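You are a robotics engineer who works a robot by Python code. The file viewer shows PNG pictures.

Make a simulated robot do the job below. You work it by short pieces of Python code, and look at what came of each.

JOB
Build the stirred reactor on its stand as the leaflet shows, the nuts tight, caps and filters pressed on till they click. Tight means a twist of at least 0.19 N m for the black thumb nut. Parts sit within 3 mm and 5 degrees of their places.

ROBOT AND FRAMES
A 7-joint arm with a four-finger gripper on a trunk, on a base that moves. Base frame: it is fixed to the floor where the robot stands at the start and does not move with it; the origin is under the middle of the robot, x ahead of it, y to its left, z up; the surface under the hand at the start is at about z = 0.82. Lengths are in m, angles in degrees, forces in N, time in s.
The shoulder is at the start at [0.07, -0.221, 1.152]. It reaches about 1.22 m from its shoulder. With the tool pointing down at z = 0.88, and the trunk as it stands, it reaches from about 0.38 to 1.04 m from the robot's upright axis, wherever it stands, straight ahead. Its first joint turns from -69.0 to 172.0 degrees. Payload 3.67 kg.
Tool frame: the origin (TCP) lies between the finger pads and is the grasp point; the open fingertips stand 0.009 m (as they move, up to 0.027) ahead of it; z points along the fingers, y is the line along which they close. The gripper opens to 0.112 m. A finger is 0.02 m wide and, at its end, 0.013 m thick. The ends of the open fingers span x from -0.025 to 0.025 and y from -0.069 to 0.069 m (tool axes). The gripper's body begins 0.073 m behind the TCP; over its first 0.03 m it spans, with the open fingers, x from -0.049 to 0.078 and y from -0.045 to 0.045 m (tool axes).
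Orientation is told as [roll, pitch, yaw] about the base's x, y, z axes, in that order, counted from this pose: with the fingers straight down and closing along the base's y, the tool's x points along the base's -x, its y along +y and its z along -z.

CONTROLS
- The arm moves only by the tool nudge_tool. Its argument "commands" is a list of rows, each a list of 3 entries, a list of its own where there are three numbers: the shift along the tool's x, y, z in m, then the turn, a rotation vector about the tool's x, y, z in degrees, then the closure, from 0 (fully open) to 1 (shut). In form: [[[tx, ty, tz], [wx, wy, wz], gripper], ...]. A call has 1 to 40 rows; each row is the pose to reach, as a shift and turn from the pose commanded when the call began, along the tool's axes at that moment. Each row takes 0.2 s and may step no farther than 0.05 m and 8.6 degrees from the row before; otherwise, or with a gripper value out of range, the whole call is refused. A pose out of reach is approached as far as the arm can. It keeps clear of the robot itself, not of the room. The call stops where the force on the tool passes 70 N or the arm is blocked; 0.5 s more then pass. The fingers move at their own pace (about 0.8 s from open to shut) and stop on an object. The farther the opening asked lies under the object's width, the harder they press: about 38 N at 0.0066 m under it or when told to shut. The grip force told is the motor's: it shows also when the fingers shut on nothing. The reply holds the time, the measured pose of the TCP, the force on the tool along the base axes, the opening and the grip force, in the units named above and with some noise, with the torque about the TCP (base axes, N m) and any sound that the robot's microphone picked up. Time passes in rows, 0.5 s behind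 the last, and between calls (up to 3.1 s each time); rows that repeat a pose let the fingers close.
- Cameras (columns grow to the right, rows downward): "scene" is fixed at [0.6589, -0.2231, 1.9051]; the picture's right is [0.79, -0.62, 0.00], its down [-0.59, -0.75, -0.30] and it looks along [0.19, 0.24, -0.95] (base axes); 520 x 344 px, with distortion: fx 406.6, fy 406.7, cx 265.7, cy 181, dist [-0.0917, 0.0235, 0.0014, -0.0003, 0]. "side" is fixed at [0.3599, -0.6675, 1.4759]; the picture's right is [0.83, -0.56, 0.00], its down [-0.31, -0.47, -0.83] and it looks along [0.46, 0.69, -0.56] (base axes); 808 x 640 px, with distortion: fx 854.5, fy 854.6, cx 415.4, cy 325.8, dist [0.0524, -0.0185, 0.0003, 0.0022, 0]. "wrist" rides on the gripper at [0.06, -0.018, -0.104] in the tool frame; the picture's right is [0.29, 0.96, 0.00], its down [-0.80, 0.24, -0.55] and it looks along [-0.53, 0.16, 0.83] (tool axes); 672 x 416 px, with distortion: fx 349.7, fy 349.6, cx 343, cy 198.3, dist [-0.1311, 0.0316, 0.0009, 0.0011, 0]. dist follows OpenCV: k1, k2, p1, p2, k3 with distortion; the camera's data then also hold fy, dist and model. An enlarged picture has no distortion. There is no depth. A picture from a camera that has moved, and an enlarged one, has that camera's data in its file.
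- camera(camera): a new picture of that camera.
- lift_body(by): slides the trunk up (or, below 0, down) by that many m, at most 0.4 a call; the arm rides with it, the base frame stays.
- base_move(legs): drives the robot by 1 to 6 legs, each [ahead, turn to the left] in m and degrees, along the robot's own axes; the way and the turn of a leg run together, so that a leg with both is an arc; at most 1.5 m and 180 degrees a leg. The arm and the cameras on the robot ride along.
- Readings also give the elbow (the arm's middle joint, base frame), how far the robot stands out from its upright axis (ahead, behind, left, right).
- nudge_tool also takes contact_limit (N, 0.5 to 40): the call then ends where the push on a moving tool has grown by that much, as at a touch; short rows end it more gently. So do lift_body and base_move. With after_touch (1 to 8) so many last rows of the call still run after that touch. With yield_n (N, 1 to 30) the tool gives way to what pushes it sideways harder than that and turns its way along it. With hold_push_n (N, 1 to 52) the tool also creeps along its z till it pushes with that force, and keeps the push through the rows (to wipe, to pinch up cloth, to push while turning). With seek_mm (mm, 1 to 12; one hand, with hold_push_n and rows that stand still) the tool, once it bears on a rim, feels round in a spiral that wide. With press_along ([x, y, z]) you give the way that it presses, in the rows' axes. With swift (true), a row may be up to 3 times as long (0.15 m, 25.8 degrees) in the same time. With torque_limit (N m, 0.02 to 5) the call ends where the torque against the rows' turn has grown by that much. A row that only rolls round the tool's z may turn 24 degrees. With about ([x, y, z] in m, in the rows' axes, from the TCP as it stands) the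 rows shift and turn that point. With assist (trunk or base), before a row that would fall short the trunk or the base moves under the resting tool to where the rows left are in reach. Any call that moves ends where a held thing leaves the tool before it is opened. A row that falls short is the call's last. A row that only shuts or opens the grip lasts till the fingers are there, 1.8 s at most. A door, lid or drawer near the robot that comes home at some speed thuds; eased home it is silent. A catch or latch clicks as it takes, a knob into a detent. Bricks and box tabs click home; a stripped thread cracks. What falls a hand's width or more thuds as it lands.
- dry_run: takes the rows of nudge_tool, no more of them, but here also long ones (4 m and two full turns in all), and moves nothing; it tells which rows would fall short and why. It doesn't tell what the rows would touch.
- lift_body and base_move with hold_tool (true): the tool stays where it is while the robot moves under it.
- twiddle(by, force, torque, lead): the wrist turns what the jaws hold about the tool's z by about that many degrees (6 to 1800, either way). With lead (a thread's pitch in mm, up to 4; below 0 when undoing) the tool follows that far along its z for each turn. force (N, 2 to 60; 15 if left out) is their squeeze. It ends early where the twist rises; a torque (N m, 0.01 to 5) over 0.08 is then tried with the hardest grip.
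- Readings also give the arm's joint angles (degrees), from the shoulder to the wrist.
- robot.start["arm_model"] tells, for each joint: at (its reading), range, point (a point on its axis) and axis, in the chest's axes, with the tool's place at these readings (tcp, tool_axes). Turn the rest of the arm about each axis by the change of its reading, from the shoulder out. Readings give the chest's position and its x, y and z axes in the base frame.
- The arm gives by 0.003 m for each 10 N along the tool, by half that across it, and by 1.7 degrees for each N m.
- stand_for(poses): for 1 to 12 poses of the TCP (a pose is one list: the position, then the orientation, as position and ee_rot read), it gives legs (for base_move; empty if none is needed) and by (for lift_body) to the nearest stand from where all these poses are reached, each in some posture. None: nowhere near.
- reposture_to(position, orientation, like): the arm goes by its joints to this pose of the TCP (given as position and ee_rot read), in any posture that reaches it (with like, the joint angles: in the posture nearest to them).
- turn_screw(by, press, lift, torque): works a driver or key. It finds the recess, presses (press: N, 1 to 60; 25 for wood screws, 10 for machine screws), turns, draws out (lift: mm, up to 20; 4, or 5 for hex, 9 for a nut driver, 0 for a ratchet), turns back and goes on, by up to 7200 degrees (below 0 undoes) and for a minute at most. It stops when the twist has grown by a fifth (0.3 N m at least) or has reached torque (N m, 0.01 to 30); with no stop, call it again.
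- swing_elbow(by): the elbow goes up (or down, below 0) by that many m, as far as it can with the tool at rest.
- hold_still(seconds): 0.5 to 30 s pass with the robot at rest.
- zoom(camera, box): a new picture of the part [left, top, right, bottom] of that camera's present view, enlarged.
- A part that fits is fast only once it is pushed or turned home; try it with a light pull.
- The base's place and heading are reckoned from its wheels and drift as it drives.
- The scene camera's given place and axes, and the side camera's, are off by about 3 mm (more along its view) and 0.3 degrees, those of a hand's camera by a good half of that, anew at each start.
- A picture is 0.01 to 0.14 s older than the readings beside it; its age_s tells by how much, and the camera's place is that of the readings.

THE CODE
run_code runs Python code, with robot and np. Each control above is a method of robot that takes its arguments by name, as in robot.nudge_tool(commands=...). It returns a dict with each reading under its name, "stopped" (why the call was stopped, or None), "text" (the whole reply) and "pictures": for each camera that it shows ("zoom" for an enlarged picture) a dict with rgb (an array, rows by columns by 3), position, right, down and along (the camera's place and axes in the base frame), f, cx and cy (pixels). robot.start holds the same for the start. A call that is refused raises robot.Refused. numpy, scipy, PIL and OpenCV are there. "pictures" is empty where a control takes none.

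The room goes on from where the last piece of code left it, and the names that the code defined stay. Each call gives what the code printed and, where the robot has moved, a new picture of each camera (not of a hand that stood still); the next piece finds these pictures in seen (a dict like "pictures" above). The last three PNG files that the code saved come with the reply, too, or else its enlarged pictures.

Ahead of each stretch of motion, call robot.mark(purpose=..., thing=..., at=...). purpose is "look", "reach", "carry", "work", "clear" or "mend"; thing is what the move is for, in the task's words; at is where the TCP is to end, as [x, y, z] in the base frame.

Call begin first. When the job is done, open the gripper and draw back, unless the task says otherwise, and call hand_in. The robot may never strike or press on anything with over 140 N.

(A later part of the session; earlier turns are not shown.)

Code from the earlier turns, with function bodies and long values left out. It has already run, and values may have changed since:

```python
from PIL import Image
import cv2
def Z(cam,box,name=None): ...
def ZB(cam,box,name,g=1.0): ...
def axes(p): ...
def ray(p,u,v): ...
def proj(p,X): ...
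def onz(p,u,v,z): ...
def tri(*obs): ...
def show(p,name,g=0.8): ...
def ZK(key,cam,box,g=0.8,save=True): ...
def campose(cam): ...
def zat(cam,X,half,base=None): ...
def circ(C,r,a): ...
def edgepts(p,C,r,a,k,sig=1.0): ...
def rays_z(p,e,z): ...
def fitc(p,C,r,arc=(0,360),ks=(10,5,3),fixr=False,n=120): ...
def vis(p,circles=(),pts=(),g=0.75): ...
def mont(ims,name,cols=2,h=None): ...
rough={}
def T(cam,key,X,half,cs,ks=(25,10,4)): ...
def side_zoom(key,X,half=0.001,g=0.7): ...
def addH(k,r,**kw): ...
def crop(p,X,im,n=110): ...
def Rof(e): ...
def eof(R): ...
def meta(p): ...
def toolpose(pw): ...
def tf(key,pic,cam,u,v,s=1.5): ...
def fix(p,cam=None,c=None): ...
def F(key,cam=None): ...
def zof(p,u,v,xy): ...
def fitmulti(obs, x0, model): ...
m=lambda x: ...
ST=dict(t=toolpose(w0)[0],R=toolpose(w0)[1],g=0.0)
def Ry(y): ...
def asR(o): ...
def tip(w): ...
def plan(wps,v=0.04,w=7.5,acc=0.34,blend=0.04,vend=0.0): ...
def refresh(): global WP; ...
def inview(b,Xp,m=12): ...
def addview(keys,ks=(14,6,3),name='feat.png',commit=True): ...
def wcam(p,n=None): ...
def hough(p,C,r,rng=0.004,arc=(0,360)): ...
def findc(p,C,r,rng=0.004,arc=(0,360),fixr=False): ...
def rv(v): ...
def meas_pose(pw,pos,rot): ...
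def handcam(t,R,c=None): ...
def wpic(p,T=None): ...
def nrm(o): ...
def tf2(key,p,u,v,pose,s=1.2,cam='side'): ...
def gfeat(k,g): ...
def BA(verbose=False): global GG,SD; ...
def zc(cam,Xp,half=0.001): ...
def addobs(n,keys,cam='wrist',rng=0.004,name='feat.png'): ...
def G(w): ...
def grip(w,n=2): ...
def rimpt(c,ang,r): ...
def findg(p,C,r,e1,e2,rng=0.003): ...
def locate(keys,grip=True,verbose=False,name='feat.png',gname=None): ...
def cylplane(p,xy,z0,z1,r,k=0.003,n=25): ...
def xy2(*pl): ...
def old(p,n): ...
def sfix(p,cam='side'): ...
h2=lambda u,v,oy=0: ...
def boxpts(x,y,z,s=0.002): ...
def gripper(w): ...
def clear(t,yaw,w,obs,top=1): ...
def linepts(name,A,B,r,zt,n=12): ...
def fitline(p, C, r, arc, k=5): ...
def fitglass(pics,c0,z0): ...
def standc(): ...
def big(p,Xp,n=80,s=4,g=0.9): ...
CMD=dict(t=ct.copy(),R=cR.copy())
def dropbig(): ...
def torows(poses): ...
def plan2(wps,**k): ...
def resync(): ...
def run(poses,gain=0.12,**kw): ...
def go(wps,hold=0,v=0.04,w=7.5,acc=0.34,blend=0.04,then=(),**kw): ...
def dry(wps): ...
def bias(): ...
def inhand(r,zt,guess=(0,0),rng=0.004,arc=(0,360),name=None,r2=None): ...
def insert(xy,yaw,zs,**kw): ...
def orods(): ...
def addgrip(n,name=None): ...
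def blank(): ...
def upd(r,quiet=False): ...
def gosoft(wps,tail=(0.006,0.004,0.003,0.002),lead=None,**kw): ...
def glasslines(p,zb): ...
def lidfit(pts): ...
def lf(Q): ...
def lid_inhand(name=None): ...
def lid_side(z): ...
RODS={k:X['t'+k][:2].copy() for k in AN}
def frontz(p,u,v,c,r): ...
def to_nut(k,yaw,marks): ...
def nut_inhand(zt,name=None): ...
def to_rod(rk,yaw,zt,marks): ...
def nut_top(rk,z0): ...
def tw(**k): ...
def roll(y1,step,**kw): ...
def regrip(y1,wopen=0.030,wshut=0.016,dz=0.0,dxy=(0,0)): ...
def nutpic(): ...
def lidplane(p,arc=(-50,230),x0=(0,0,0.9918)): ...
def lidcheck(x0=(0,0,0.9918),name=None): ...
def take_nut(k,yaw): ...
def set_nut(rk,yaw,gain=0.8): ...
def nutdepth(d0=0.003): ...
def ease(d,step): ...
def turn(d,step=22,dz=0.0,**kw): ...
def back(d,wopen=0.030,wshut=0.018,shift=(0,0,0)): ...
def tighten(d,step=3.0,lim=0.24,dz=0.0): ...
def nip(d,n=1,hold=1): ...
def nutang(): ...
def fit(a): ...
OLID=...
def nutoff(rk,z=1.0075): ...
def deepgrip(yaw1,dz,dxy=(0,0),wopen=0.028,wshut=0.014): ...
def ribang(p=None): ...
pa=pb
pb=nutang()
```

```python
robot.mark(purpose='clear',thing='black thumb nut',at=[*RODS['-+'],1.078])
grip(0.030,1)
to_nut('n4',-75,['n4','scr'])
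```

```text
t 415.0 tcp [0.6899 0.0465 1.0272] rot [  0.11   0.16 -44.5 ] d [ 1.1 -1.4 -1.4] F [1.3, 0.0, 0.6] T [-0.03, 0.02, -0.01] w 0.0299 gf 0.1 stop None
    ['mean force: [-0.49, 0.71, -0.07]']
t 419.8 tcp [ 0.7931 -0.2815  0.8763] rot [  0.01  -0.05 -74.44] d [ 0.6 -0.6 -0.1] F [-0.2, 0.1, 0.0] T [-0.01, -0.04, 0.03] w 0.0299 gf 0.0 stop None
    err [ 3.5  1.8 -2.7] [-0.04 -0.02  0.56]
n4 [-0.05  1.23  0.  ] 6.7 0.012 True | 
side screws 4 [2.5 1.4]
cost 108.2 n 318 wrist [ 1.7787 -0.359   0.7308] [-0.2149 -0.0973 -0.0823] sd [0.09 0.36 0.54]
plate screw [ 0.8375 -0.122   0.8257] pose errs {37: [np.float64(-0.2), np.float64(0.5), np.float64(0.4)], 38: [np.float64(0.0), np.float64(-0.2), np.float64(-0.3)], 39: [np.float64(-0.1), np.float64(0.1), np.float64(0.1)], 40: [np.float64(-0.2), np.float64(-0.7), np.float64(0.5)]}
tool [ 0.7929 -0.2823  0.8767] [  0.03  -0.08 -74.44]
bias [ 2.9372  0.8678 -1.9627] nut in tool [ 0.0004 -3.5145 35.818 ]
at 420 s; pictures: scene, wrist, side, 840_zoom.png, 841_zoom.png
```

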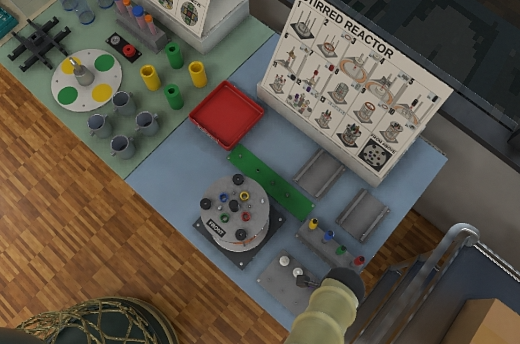

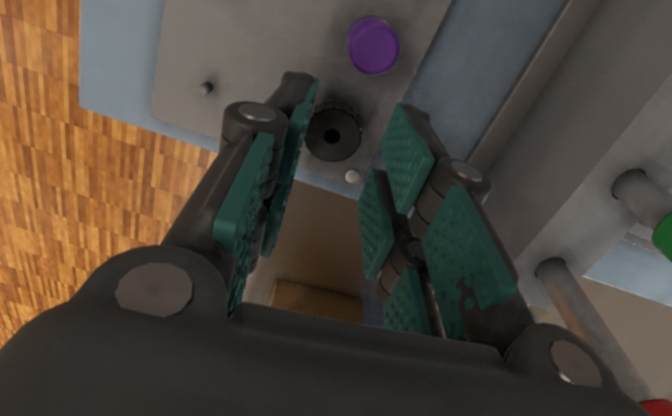

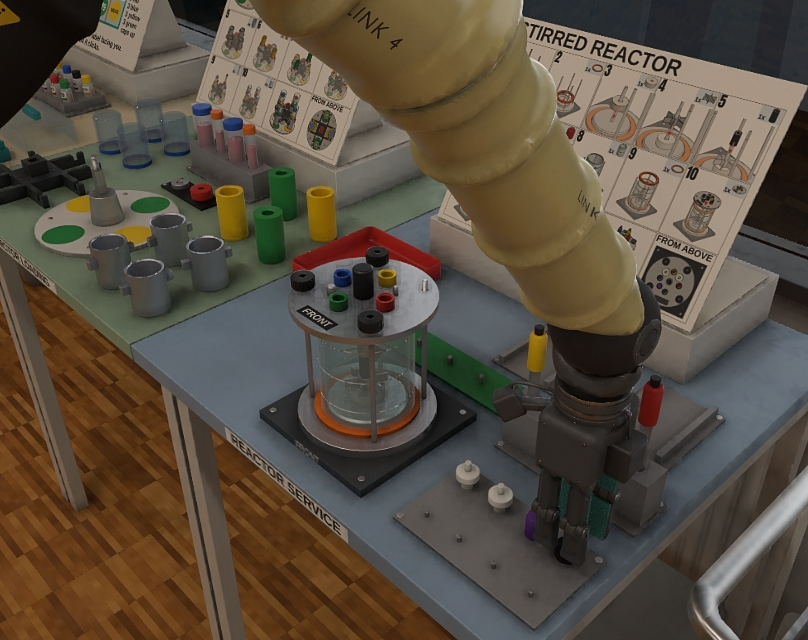

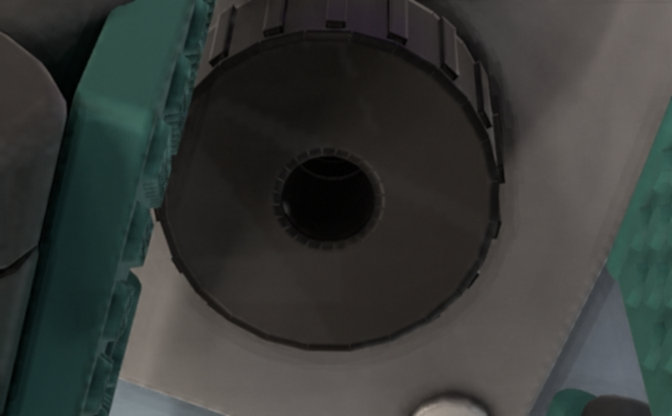

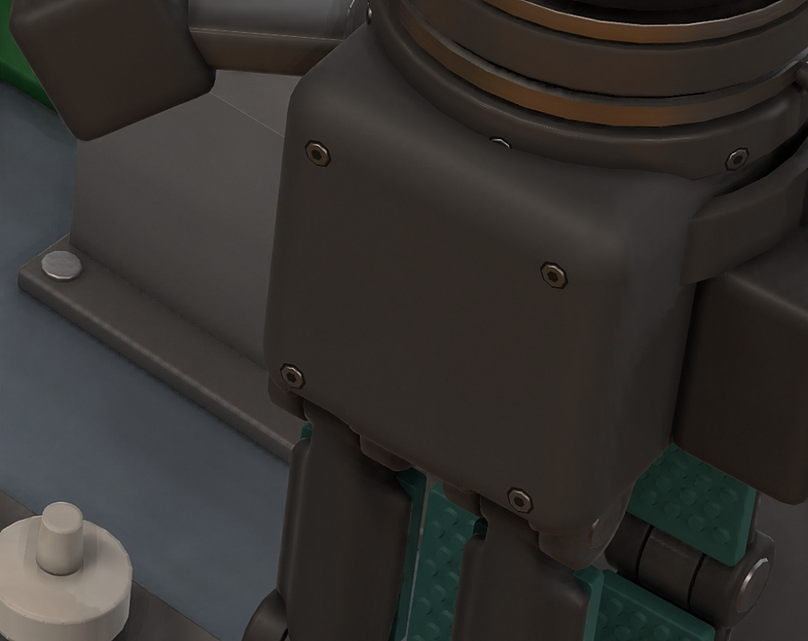

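```python
Cp=np.r_[rough['pur'][:2],0.851]
ppw=zc('wrist',Cp,0.014); PURW=[(ppw,ST['t'].copy(),ST['R'].copy())]
C1,r1,e1=findc(ppw,Cp,0.0085,0.004); print(C1,r1,e1)
Image.fromarray(vis(ppw,[(C1,r1)],g=0.6)).save('b.png')
CMD['t']=CMD['t']+0.5*bias()
zt=take_nut('n4',-75); print(zt)
Image.fromarray(nutpic()).save('a.png')
```

```text
[ 0.7831 -0.2424  0.851 ] 0.008543599151250754 0.07627805054267502
t 422.0 tcp [ 0.7886 -0.2829  0.8638] rot [  0.05   0.01 -74.45] d [ 1.4  0.3 -0.8] F [0.4, -0.7, 1.8] T [0.02, 0.02, 0.02] w 0.0226 gf 21.9 stop None
    ['mean force: [0.09, -0.4, 0.51]']
    err [-0.9  0.4  0.8] [ 0.03 -0.05  0.55]
nut top in tool [-0.01 -0.02 22.44] hole 6.73 0.02
0.022441194035816722
at 422 s; pictures: scene, wrist, side, b.png, a.png
```

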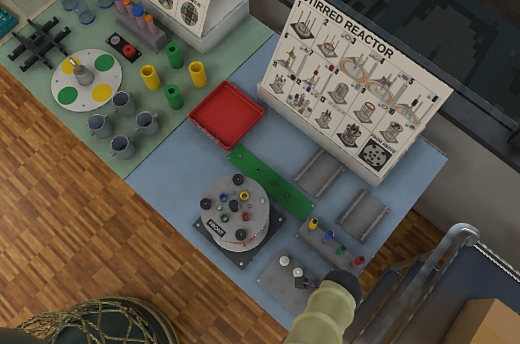

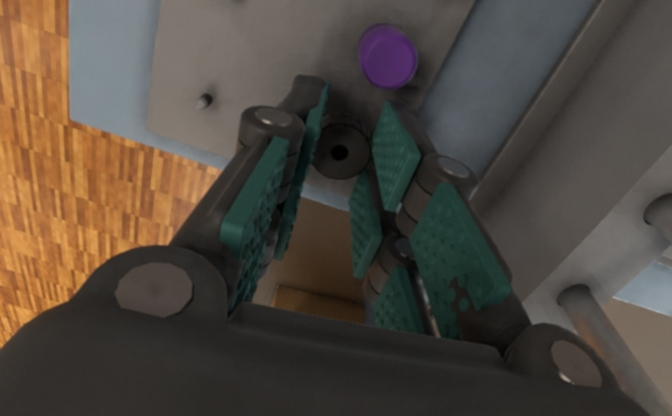

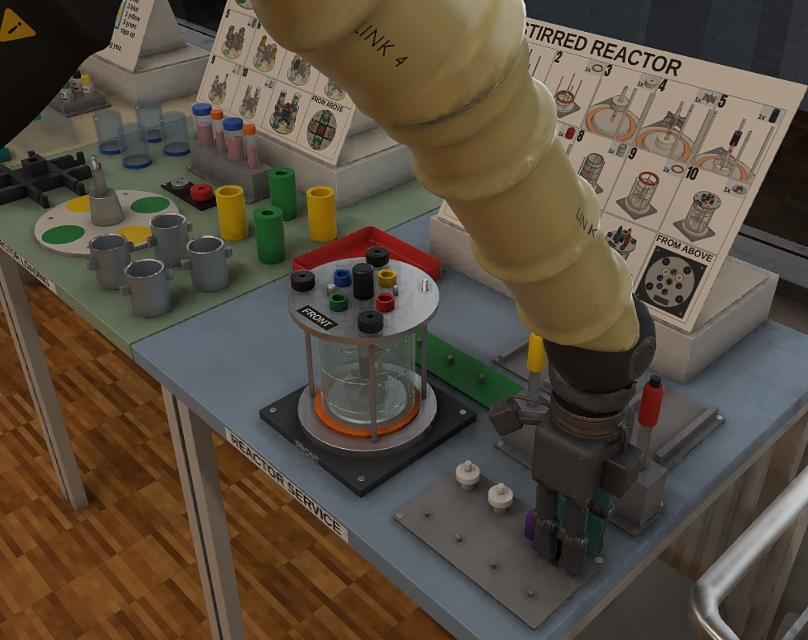

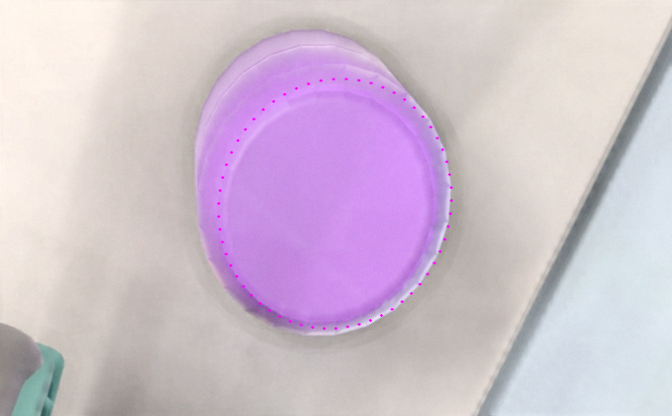

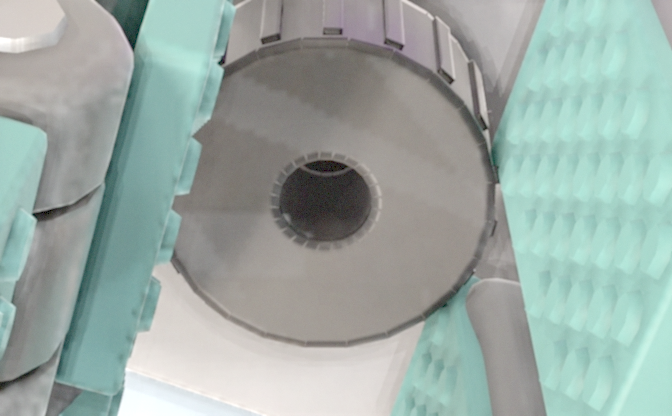

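```python
PURW.append((zc('wrist',Cp,0.014),ST['t'].copy(),ST['R'].copy()))
to_rod('+-',100,zt,['sc+-','pY','strip1'])
```

```text
t 429.1 tcp [ 0.7948 -0.0267  1.0495] rot [  0.1   -0.06 100.46] d [-0.7 -0.8 -0.1] F [0.6, 0.6, 0.0] T [0.04, -0.01, -0.02] w 0.0226 gf 22.2 stop None
    err [-2.9 -0.8  0.9] [0.04 0.11 0.46]

side screws 4 [ 0.8 -1. ]
cost 108.6 n 322 wrist [ 1.778  -0.358   0.7305] [-0.2147 -0.0968 -0.0831] sd [0.09 0.36 0.54]
plate screw [ 0.8375 -0.122   0.8257] pose errs {38: [np.float64(0.0), np.float64(-0.2), np.float64(-0.3)], 39: [np.float64(-0.1), np.float64(0.1), np.float64(0.1)], 40: [np.float64(-0.2), np.float64(-0.7), np.float64(0.5)], 41: [np.float64(0.1), np.float64(0.0), np.float64(0.1)]}
tool [ 0.795  -0.0267  1.0497] [  0.1   -0.06 100.46]
bias [-2.4233 -0.6741  0.9044] off [-2.8482 -0.7422  7.0113]
at 429 s; pictures: scene, wrist, side, a.png
```

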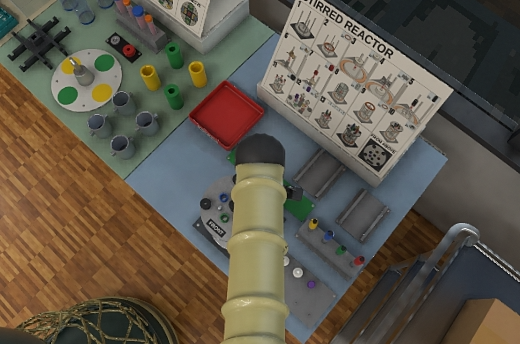

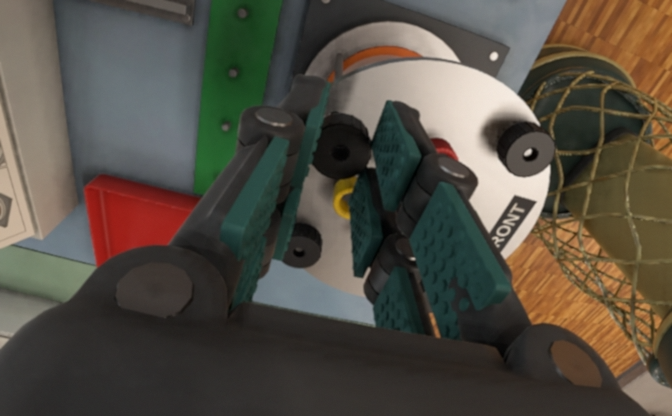

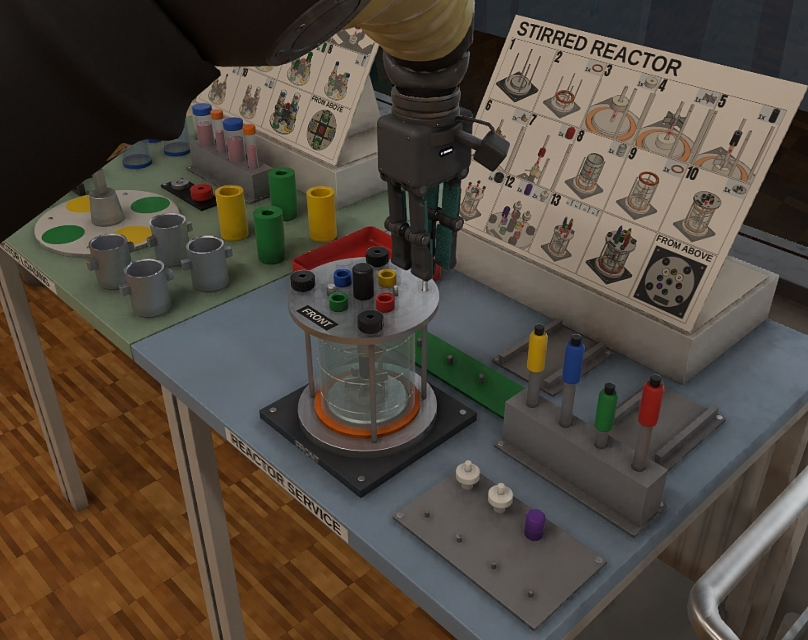

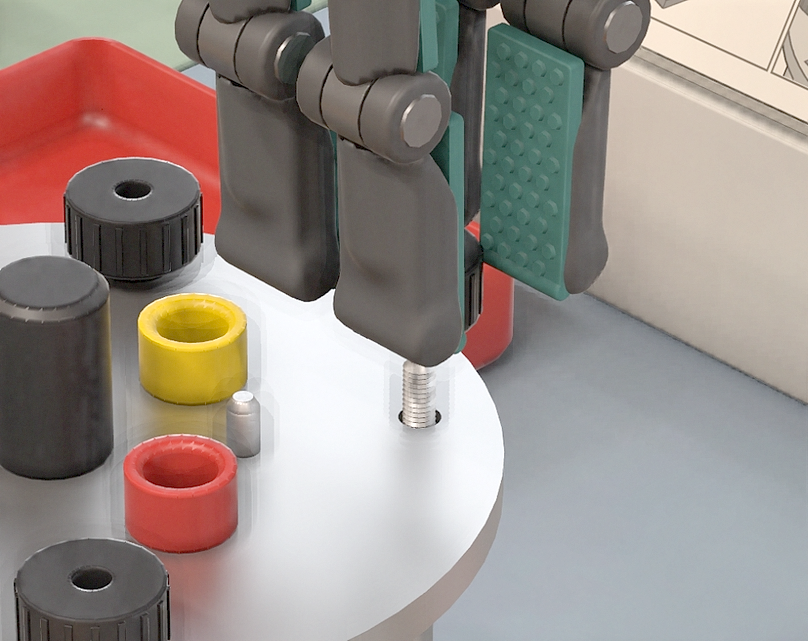

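```python
RODS['+-']=np.array([0.7976,-0.0262]); c=RODS['+-']
r=set_nut('+-',100,gain=0.8)
n=locate([],name=None)
print('bias',bias()*1000,'off',(ST['t']+ST['R']@[0,0,zt+0.016]-np.r_[c,1.0042])*1000)
im=nutdepth(0.006); Image.fromarray(im).save('a.png')
```

```text
t 431.1 tcp [ 0.7973 -0.0265  1.0336] rot [  0.22   0.09 100.43] d [-0.1  0.1 -0.2] F [-1.2, -3.0, -0.2] T [-0.08, 0.0, 0.02] w 0.0226 gf 22.2 stop stopped in row 8: the force on the tool changed by as much as was asked; the commanded pose now lies on the row's line, as far along as the tool got
    ["stopped in row 8: the force on the tool changed by as much as was asked; the commanded pose now lies on the row's line, as far along as the tool got"]

side screws 4 [0.6 1.5]
cost 108.9 n 326 wrist [ 1.7776 -0.3582  0.7294] [-0.2145 -0.0965 -0.0833] sd [0.09 0.36 0.54]
plate screw [ 0.8375 -0.122   0.8257] pose errs {39: [np.float64(-0.1), np.float64(0.1), np.float64(0.1)], 40: [np.float64(-0.2), np.float64(-0.7), np.float64(0.5)], 41: [np.float64(0.1), np.float64(0.0), np.float64(0.1)], 42: [np.float64(0.0), np.float64(-0.1), np.float64(-0.2)]}
tool [ 0.7974 -0.0266  1.0334] [  0.21   0.09 100.43]
bias [ 0.0344 -0.5527 -0.2048] off [-0.3657 -0.5132 -9.2448]
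rod tip below nut top mm 3.3 fit 3.75 0.081 | grip depth mm 3.83 tips z by nut 1.0037
at 431 s; pictures: scene, wrist, side, a.png
```

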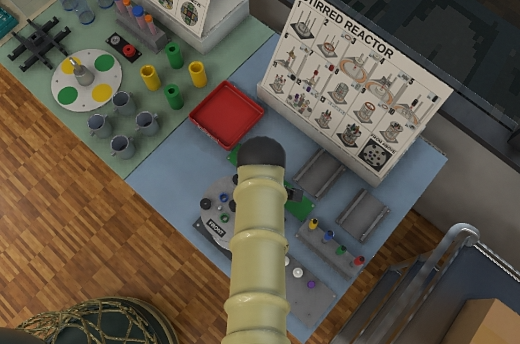

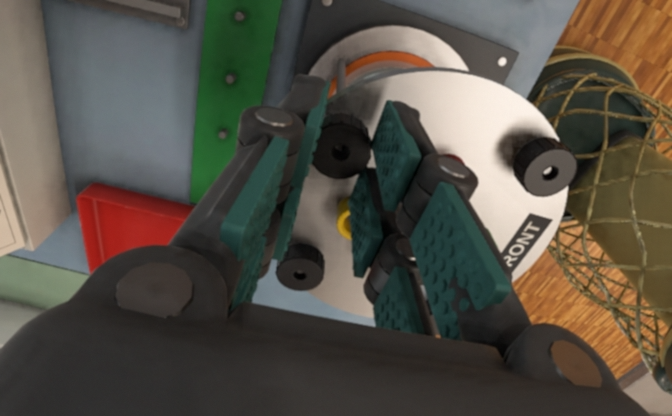

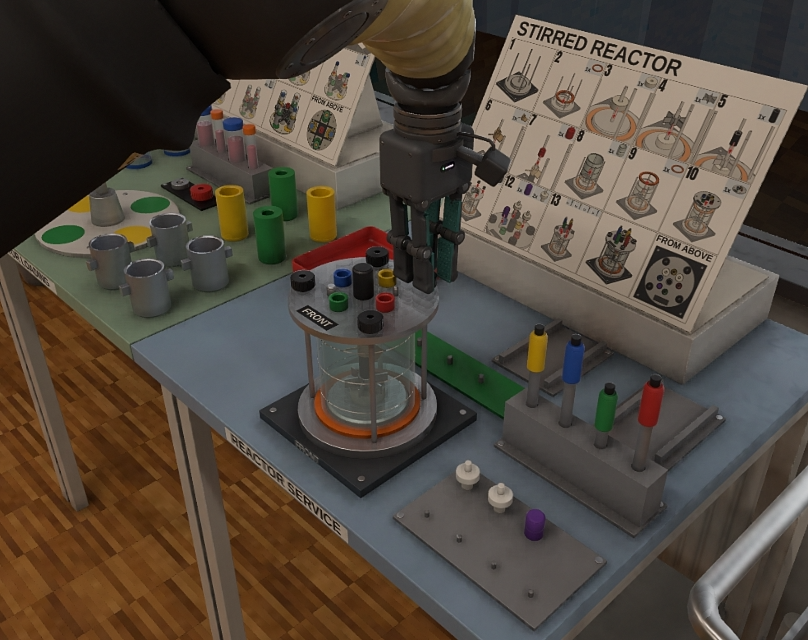

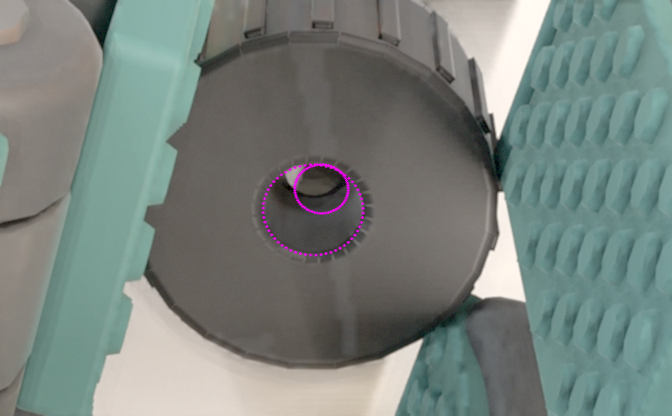

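```python
robot.mark(purpose='work',thing='black thumb nut',at=[*RODS['+-'],1.032])
CMD['t']=ST['t'].copy()
d=turn(190,dz=0.001,torque_limit=0.15)
im=nutdepth(0.0055); Image.fromarray(im).save('a.png')
```

```text
t 433.6 tcp [ 0.798  -0.0261  1.0322] rot [ -0.14   0.13 -89.89] d [ 0.6 -0.5  0.4] F [-2.8, -0.7, 0.4] T [-0.07, -0.03, 0.03] w 0.0226 gf 21.5 stop None
rod tip below nut top mm 5.41 fit 3.62 0.057 | grip depth mm 3.95 tips z by nut 1.0057
at 434 s; pictures: scene, wrist, side, a.png
```

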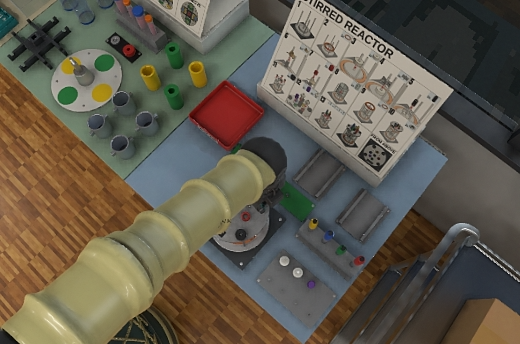

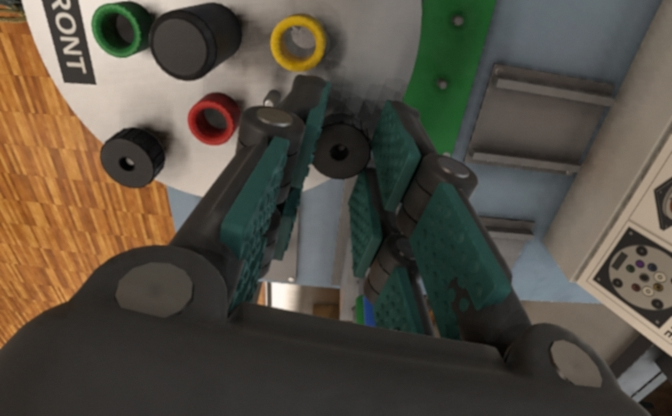

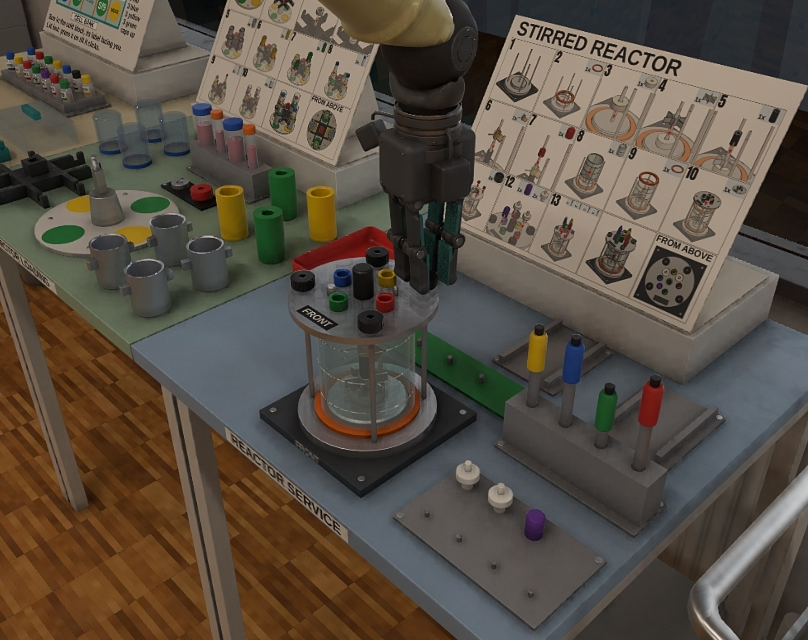

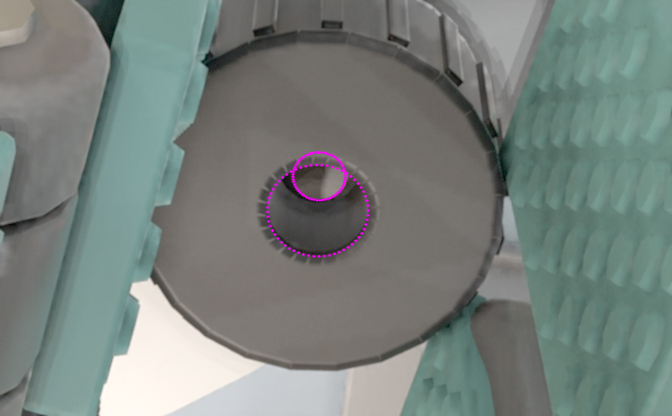

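```python
back(285,shift=(-0.0002,0,0.0002)); d=turn(285,dz=0.0003,torque_limit=0.15); nutdepth(0.0047)
if d==285:
    back(285,shift=(0,0,0.0002)); d=turn(285,dz=0.0003,torque_limit=0.15)
im=nutdepth(0.004); Image.fromarray(im).save('a.png')
```

```text
t 438.1 tcp [ 0.7978 -0.0272  1.0318] rot [  -0.      0.06 -164.88] d [ 0.5 -2.1  1. ] F [-1.0, 1.2, 0.5] T [0.0, -0.02, -0.01] w 0.0229 gf 21.6 stop None
    ['mean force: [-0.81, 0.39, 0.16]']
t 441.6 tcp [ 0.7975 -0.0262  1.0319] rot [ -0.11   0.03 -90.19] d [-0.1  0.1  1.6] F [-4.0, -1.4, 0.6] T [0.0, 0.15, 0.02] w 0.0225 gf 20.9 stop None
rod tip below nut top mm 4.7 fit 3.75 0.054 | grip depth mm 4.93 tips z by nut 1.004
t 445.9 tcp [ 0.7978 -0.027   1.0315] rot [  -0.34   -0.13 -164.67] d [ 0.7 -0.7  0.5] F [-0.2, 0.8, 0.3] T [0.01, -0.02, -0.04] w 0.0225 gf 21.9 stop None
    ['mean force: [-0.25, 0.14, 0.11]']
t 449.3 tcp [ 0.7966 -0.0254  1.03  ] rot [ -0.1    0.08 -89.91] d [ 1.3 -0.5 -0.8] F [-3.4, -3.0, -1.3] T [-0.01, 0.04, 0.01] w 0.0225 gf 21.4 stop None
rod tip below nut top mm 4.22 fit 3.92 0.017 | grip depth mm 4.29 tips z by nut 1.0041
at 449 s; pictures: scene, wrist, side, a.png
```

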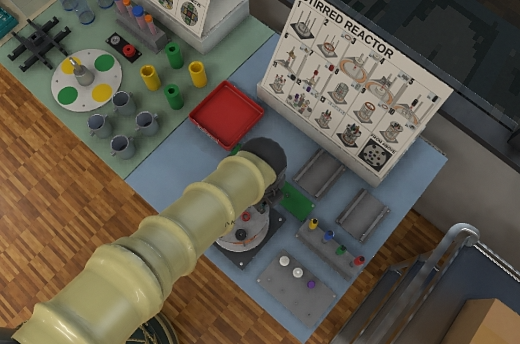

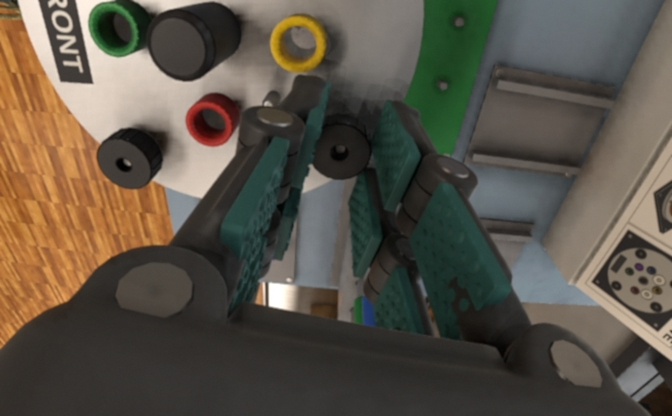

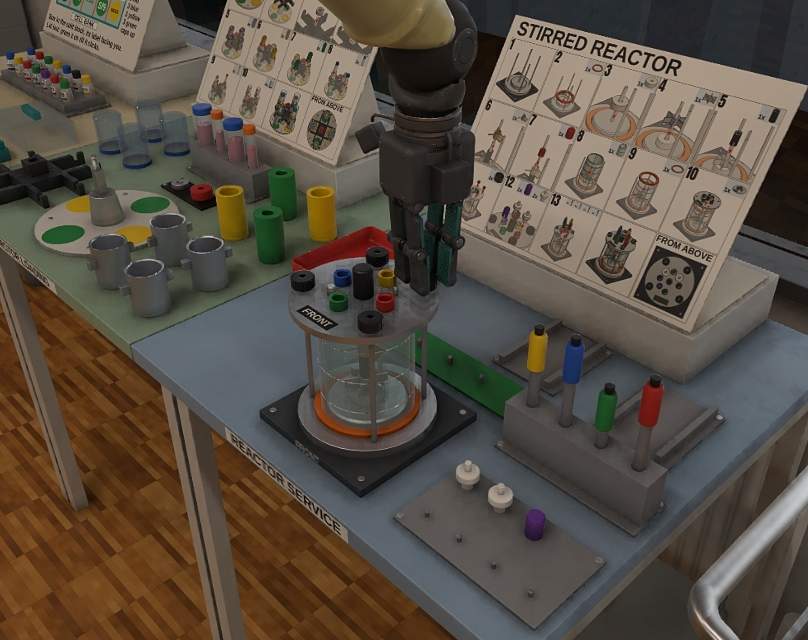

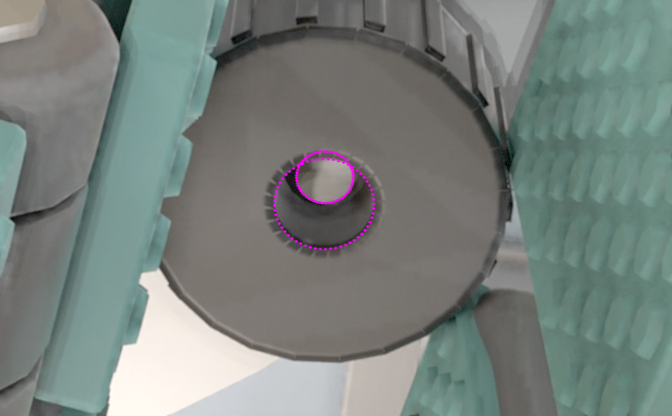

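```python
back(285,shift=(-0.0003,-0.0002,0.0011)); d=turn(285,step=18,dz=0.0002,torque_limit=0.15); print(d)
im=nutdepth(0.0034); Image.fromarray(im).save('a.png'); print(lidcheck())
```

```text
t 454.0 tcp [ 0.7969 -0.0265  1.0324] rot [  -0.2    -0.01 -164.54] d [ 0.7 -0.3 -0.1] F [-0.3, -2.6, 1.0] T [-0.01, -0.01, 0.01] w 0.0226 gf 21.5 stop None
    ['mean force: [0.43, -1.35, 0.1]']
t 458.1 tcp [ 0.7973 -0.0266  1.032 ] rot [ -0.13   0.12 -89.67] d [0.7 0.3 0.4] F [-2.2, -0.9, 0.8] T [0.05, 0.05, -0.05] w 0.0228 gf 21.1 stop None
285
rod tip below nut top mm 3.43 fit 3.94 0.024 | grip depth mm 1.89 tips z by nut 1.0057
lid tilt deg (up toward +x,+y) [-0.0062 -0.1008] centre z 0.9918852503223025 res px 0.6814938235148742 {'--': 0.992, '-+': 0.9918, '+-': 0.9919, '++': 0.9918}
[-0.0001 -0.0018  0.9919]
at 458 s; pictures: scene, wrist, side, a.png
```

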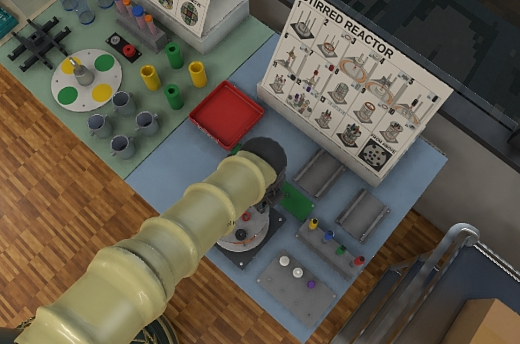

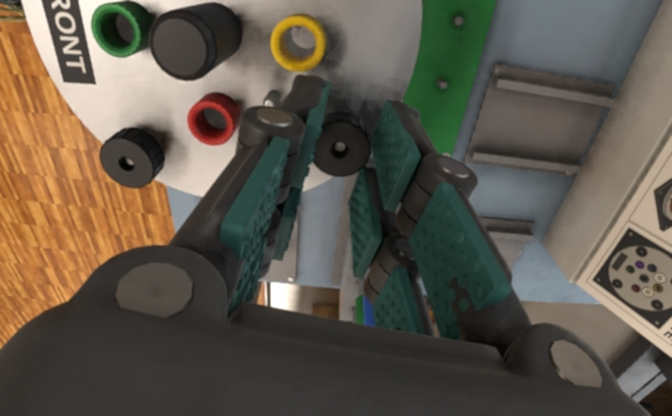

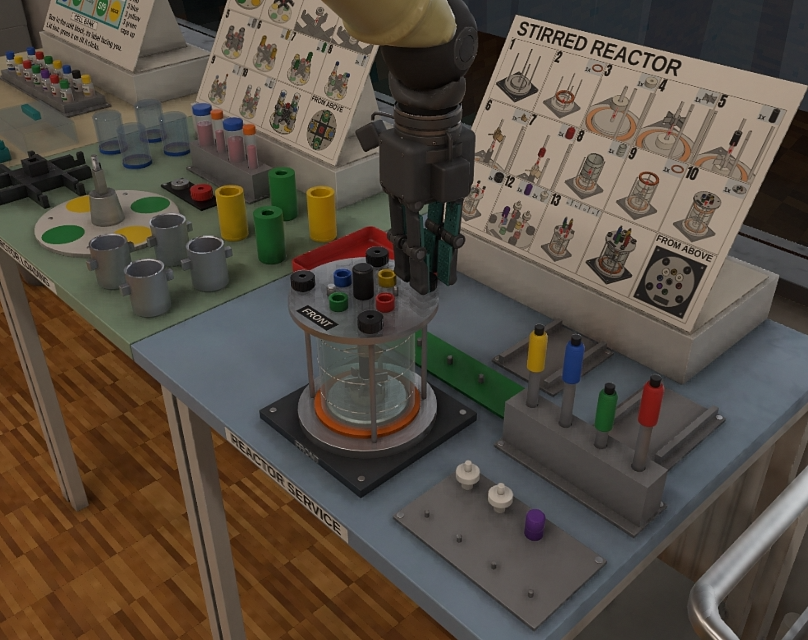

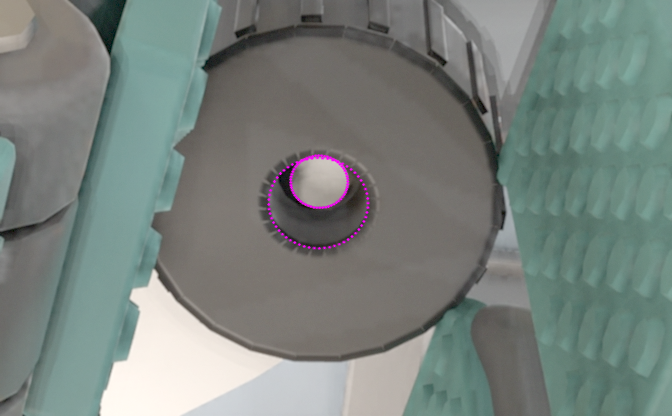

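```python
back(145,shift=(0,0,-0.0005))
d=tighten(130,step=4,lim=0.19,dz=0.0003)
im=nutdepth(0.0033); Image.fromarray(im).save('a.png')
```

```text
t 461.5 tcp [ 0.797  -0.0267  1.032 ] rot [ 0.05 -0.2  55.46] d [ 0.3 -0.1  0.6] F [-0.4, 0.2, 0.7] T [-0.02, -0.04, -0.02] w 0.022 gf 21.9 stop None
    ['mean force: [-0.33, -0.1, 0.07]']
t 465.6 tcp [ 0.7974 -0.0268  1.0319] rot [0.2  0.36 9.41] d [ 0.5 -0.2  0.6] F [-0.1, 0.2, 0.0] T [-0.11, -0.03, -0.06] w 0.022 gf 21.7 stop stopped in row 13: the torque grew by the amount asked; the commanded pose is now the measured one
    ['stopped in row 13: the torque grew by the amount asked; the commanded pose is now the measured one']
turned 46.0 | stopped in row 13: the torque grew by the amount asked; the commanded pose is now the measured one | ['ft_torque: [-0.11, -0.03, -0.06]', 'stopped in row 13: the torque grew by the amount asked; the commanded pose is now the measured one']
rod tip below nut top mm 3.32 fit 3.92 0.027 | grip depth mm 1.86 tips z by nut 1.0057
at 466 s; pictures: scene, wrist, side, a.png
```

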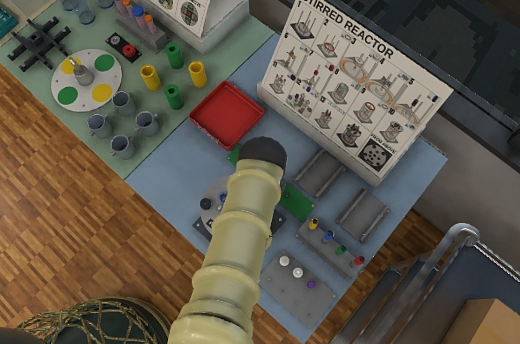

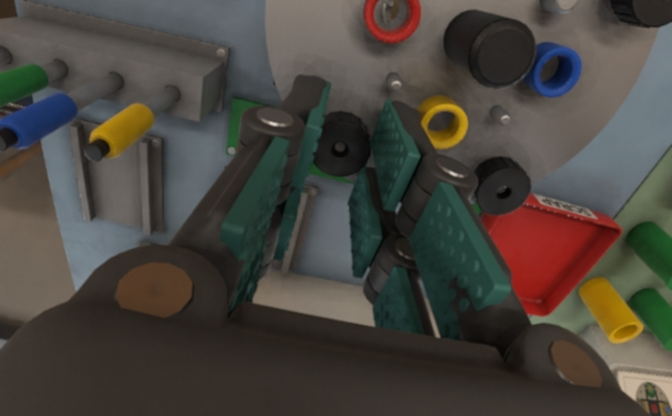

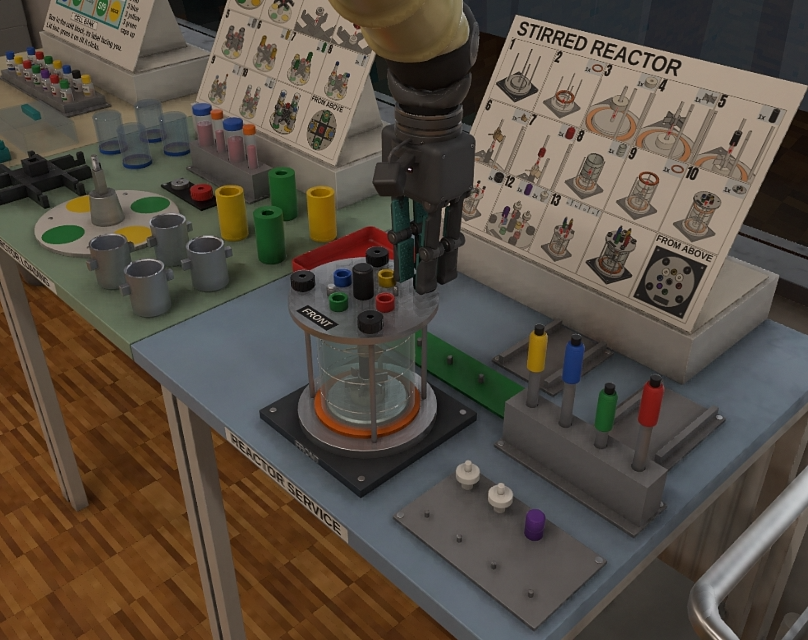

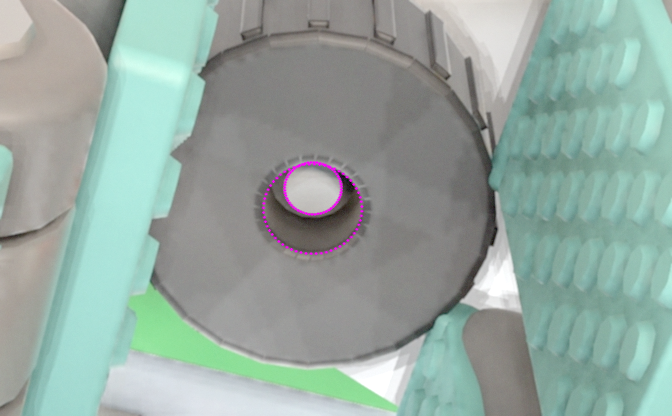

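```python
resync(); print([ (yy,clear(np.r_[RODS['+-'],1.0285],yy,0.028,OLID)[0],clear(np.r_[RODS['+-'],1.0285],yy,0.0222,OLID)[0]) for yy in(-20,-23,-30,-40,-43)])
r=deepgrip(-23,-0.0034,dxy=(0.0001,0.0003))
nutdepth(0.0033); pa=nutang()
d=tighten(18,step=1.6,lim=0.28); pb=nutang()
Image.fromarray(np.hstack([vis(pa,g=0.5),vis(pb,g=0.5)])).save('a.png')
```

```text
[(-20, (np.float64(1.6), 'yel'), (np.float64(1.6), 'yel')), (-23, (np.float64(2.7), 'yel'), (np.float64(2.7), 'yel')), (-30, (np.float64(4.9), 'yel'), (np.float64(4.2), 'b-')), (-40, (np.float64(1.8), 'b-'), (np.float64(1.8), 'b-')), (-43, (np.float64(1.1), 'b-'), (np.float64(1.1), 'b-'))]
t 467.6 tcp [ 0.7977 -0.026   1.0274] rot [  0.13   0.08 -22.42] d [ 0.1 -0.4  0.7] F [-1.4, -1.3, -0.2] T [0.01, -0.02, 0.03] w 0.022 gf 30.3 stop None
    ['mean force: [-0.47, -1.09, -0.06]']
    err [ 0.2  0.5 -1.1] [0.15 0.03 0.58]
rod tip below nut top mm 3.27 fit 3.89 0.035 | grip depth mm 6.18 tips z by nut 1.0013
t 471.4 tcp [ 0.7972 -0.026   1.0271] rot [ -0.05   0.15 -33.77] d [-1.  -0.4 -0.1] F [0.2, -1.2, 0.7] T [-0.06, 0.0, -0.27] w 0.022 gf 37.1 stop stopped in row 9: the torque grew by the amount asked; the commanded pose is now the measured one
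    ['stopped in row 9: the torque grew by the amount asked; the commanded pose is now the measured one']
turned 11.4 | stopped in row 9: the torque grew by the amount asked; the commanded pose is now the measured one | ['ft_torque: [-0.06, 0.0, -0.27]', 'stopped in row 9: the torque grew by the amount asked; the commanded pose is now the measured one']
at 471 s; pictures: scene, wrist, side, a.png
```

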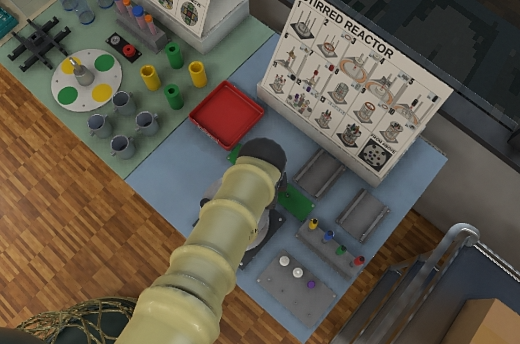

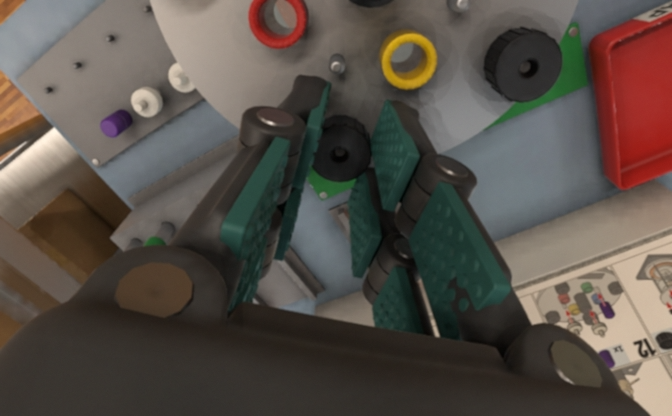

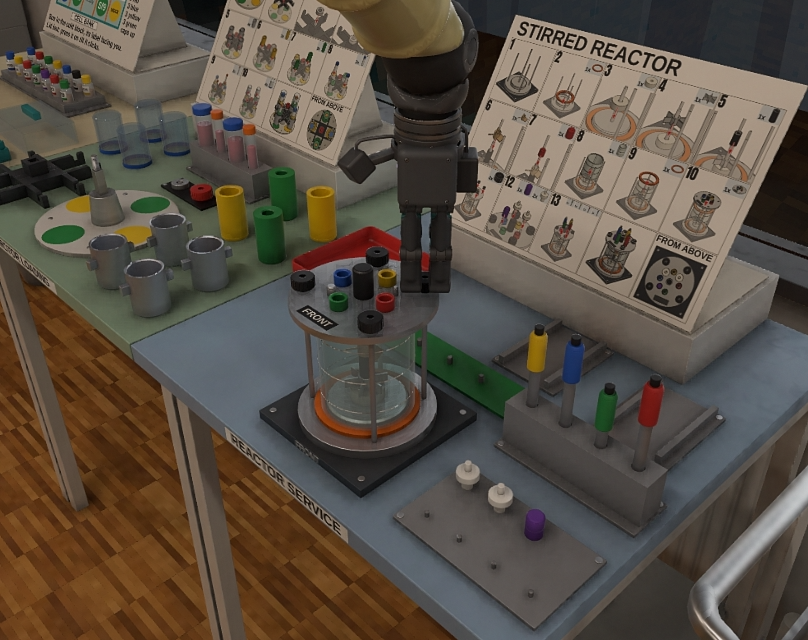

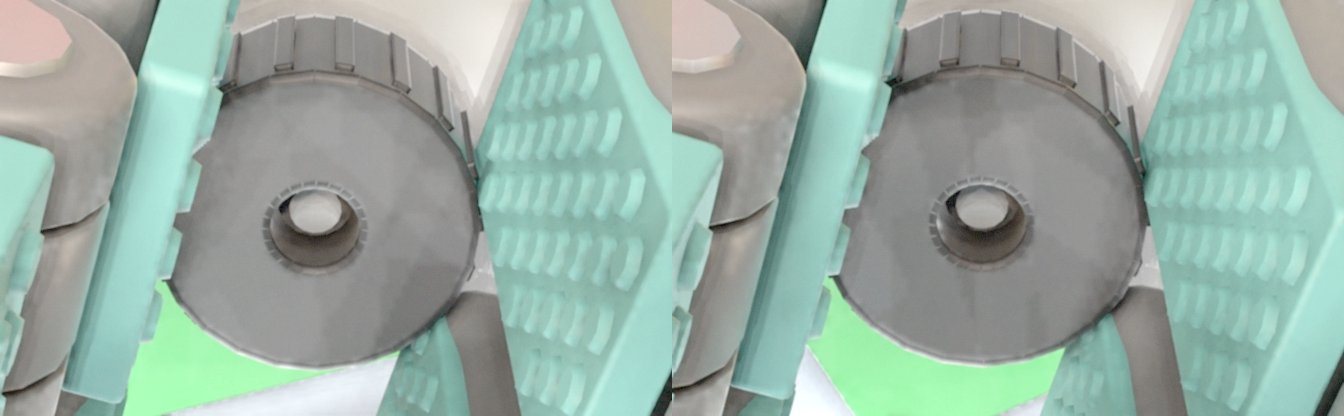

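```python
pa=pb; r=nip(3.0,1,0); pb=nutang()
Image.fromarray(np.hstack([vis(pa,g=0.5),vis(pb,g=0.5)])).save('a.png'); print(lidcheck())
```

```text
t 471.9 tcp [ 0.7976 -0.0264  1.0274] rot [ -0.04   0.15 -35.51] d [-0.3 -1.3  0.7] F [-1.0, -1.4, 1.3] T [0.12, 0.0, 0.32] w 0.022 gf 37.2 stop None
lid tilt deg (up toward +x,+y) [-0.035  -0.0835] centre z 0.9918521833537624 res px 0.6693239129059454 {'--': 0.992, '-+': 0.9918, '+-': 0.9919, '++': 0.9918}
[-0.0006 -0.0015  0.9919]
at 472 s; pictures: scene, wrist, side, a.png
```

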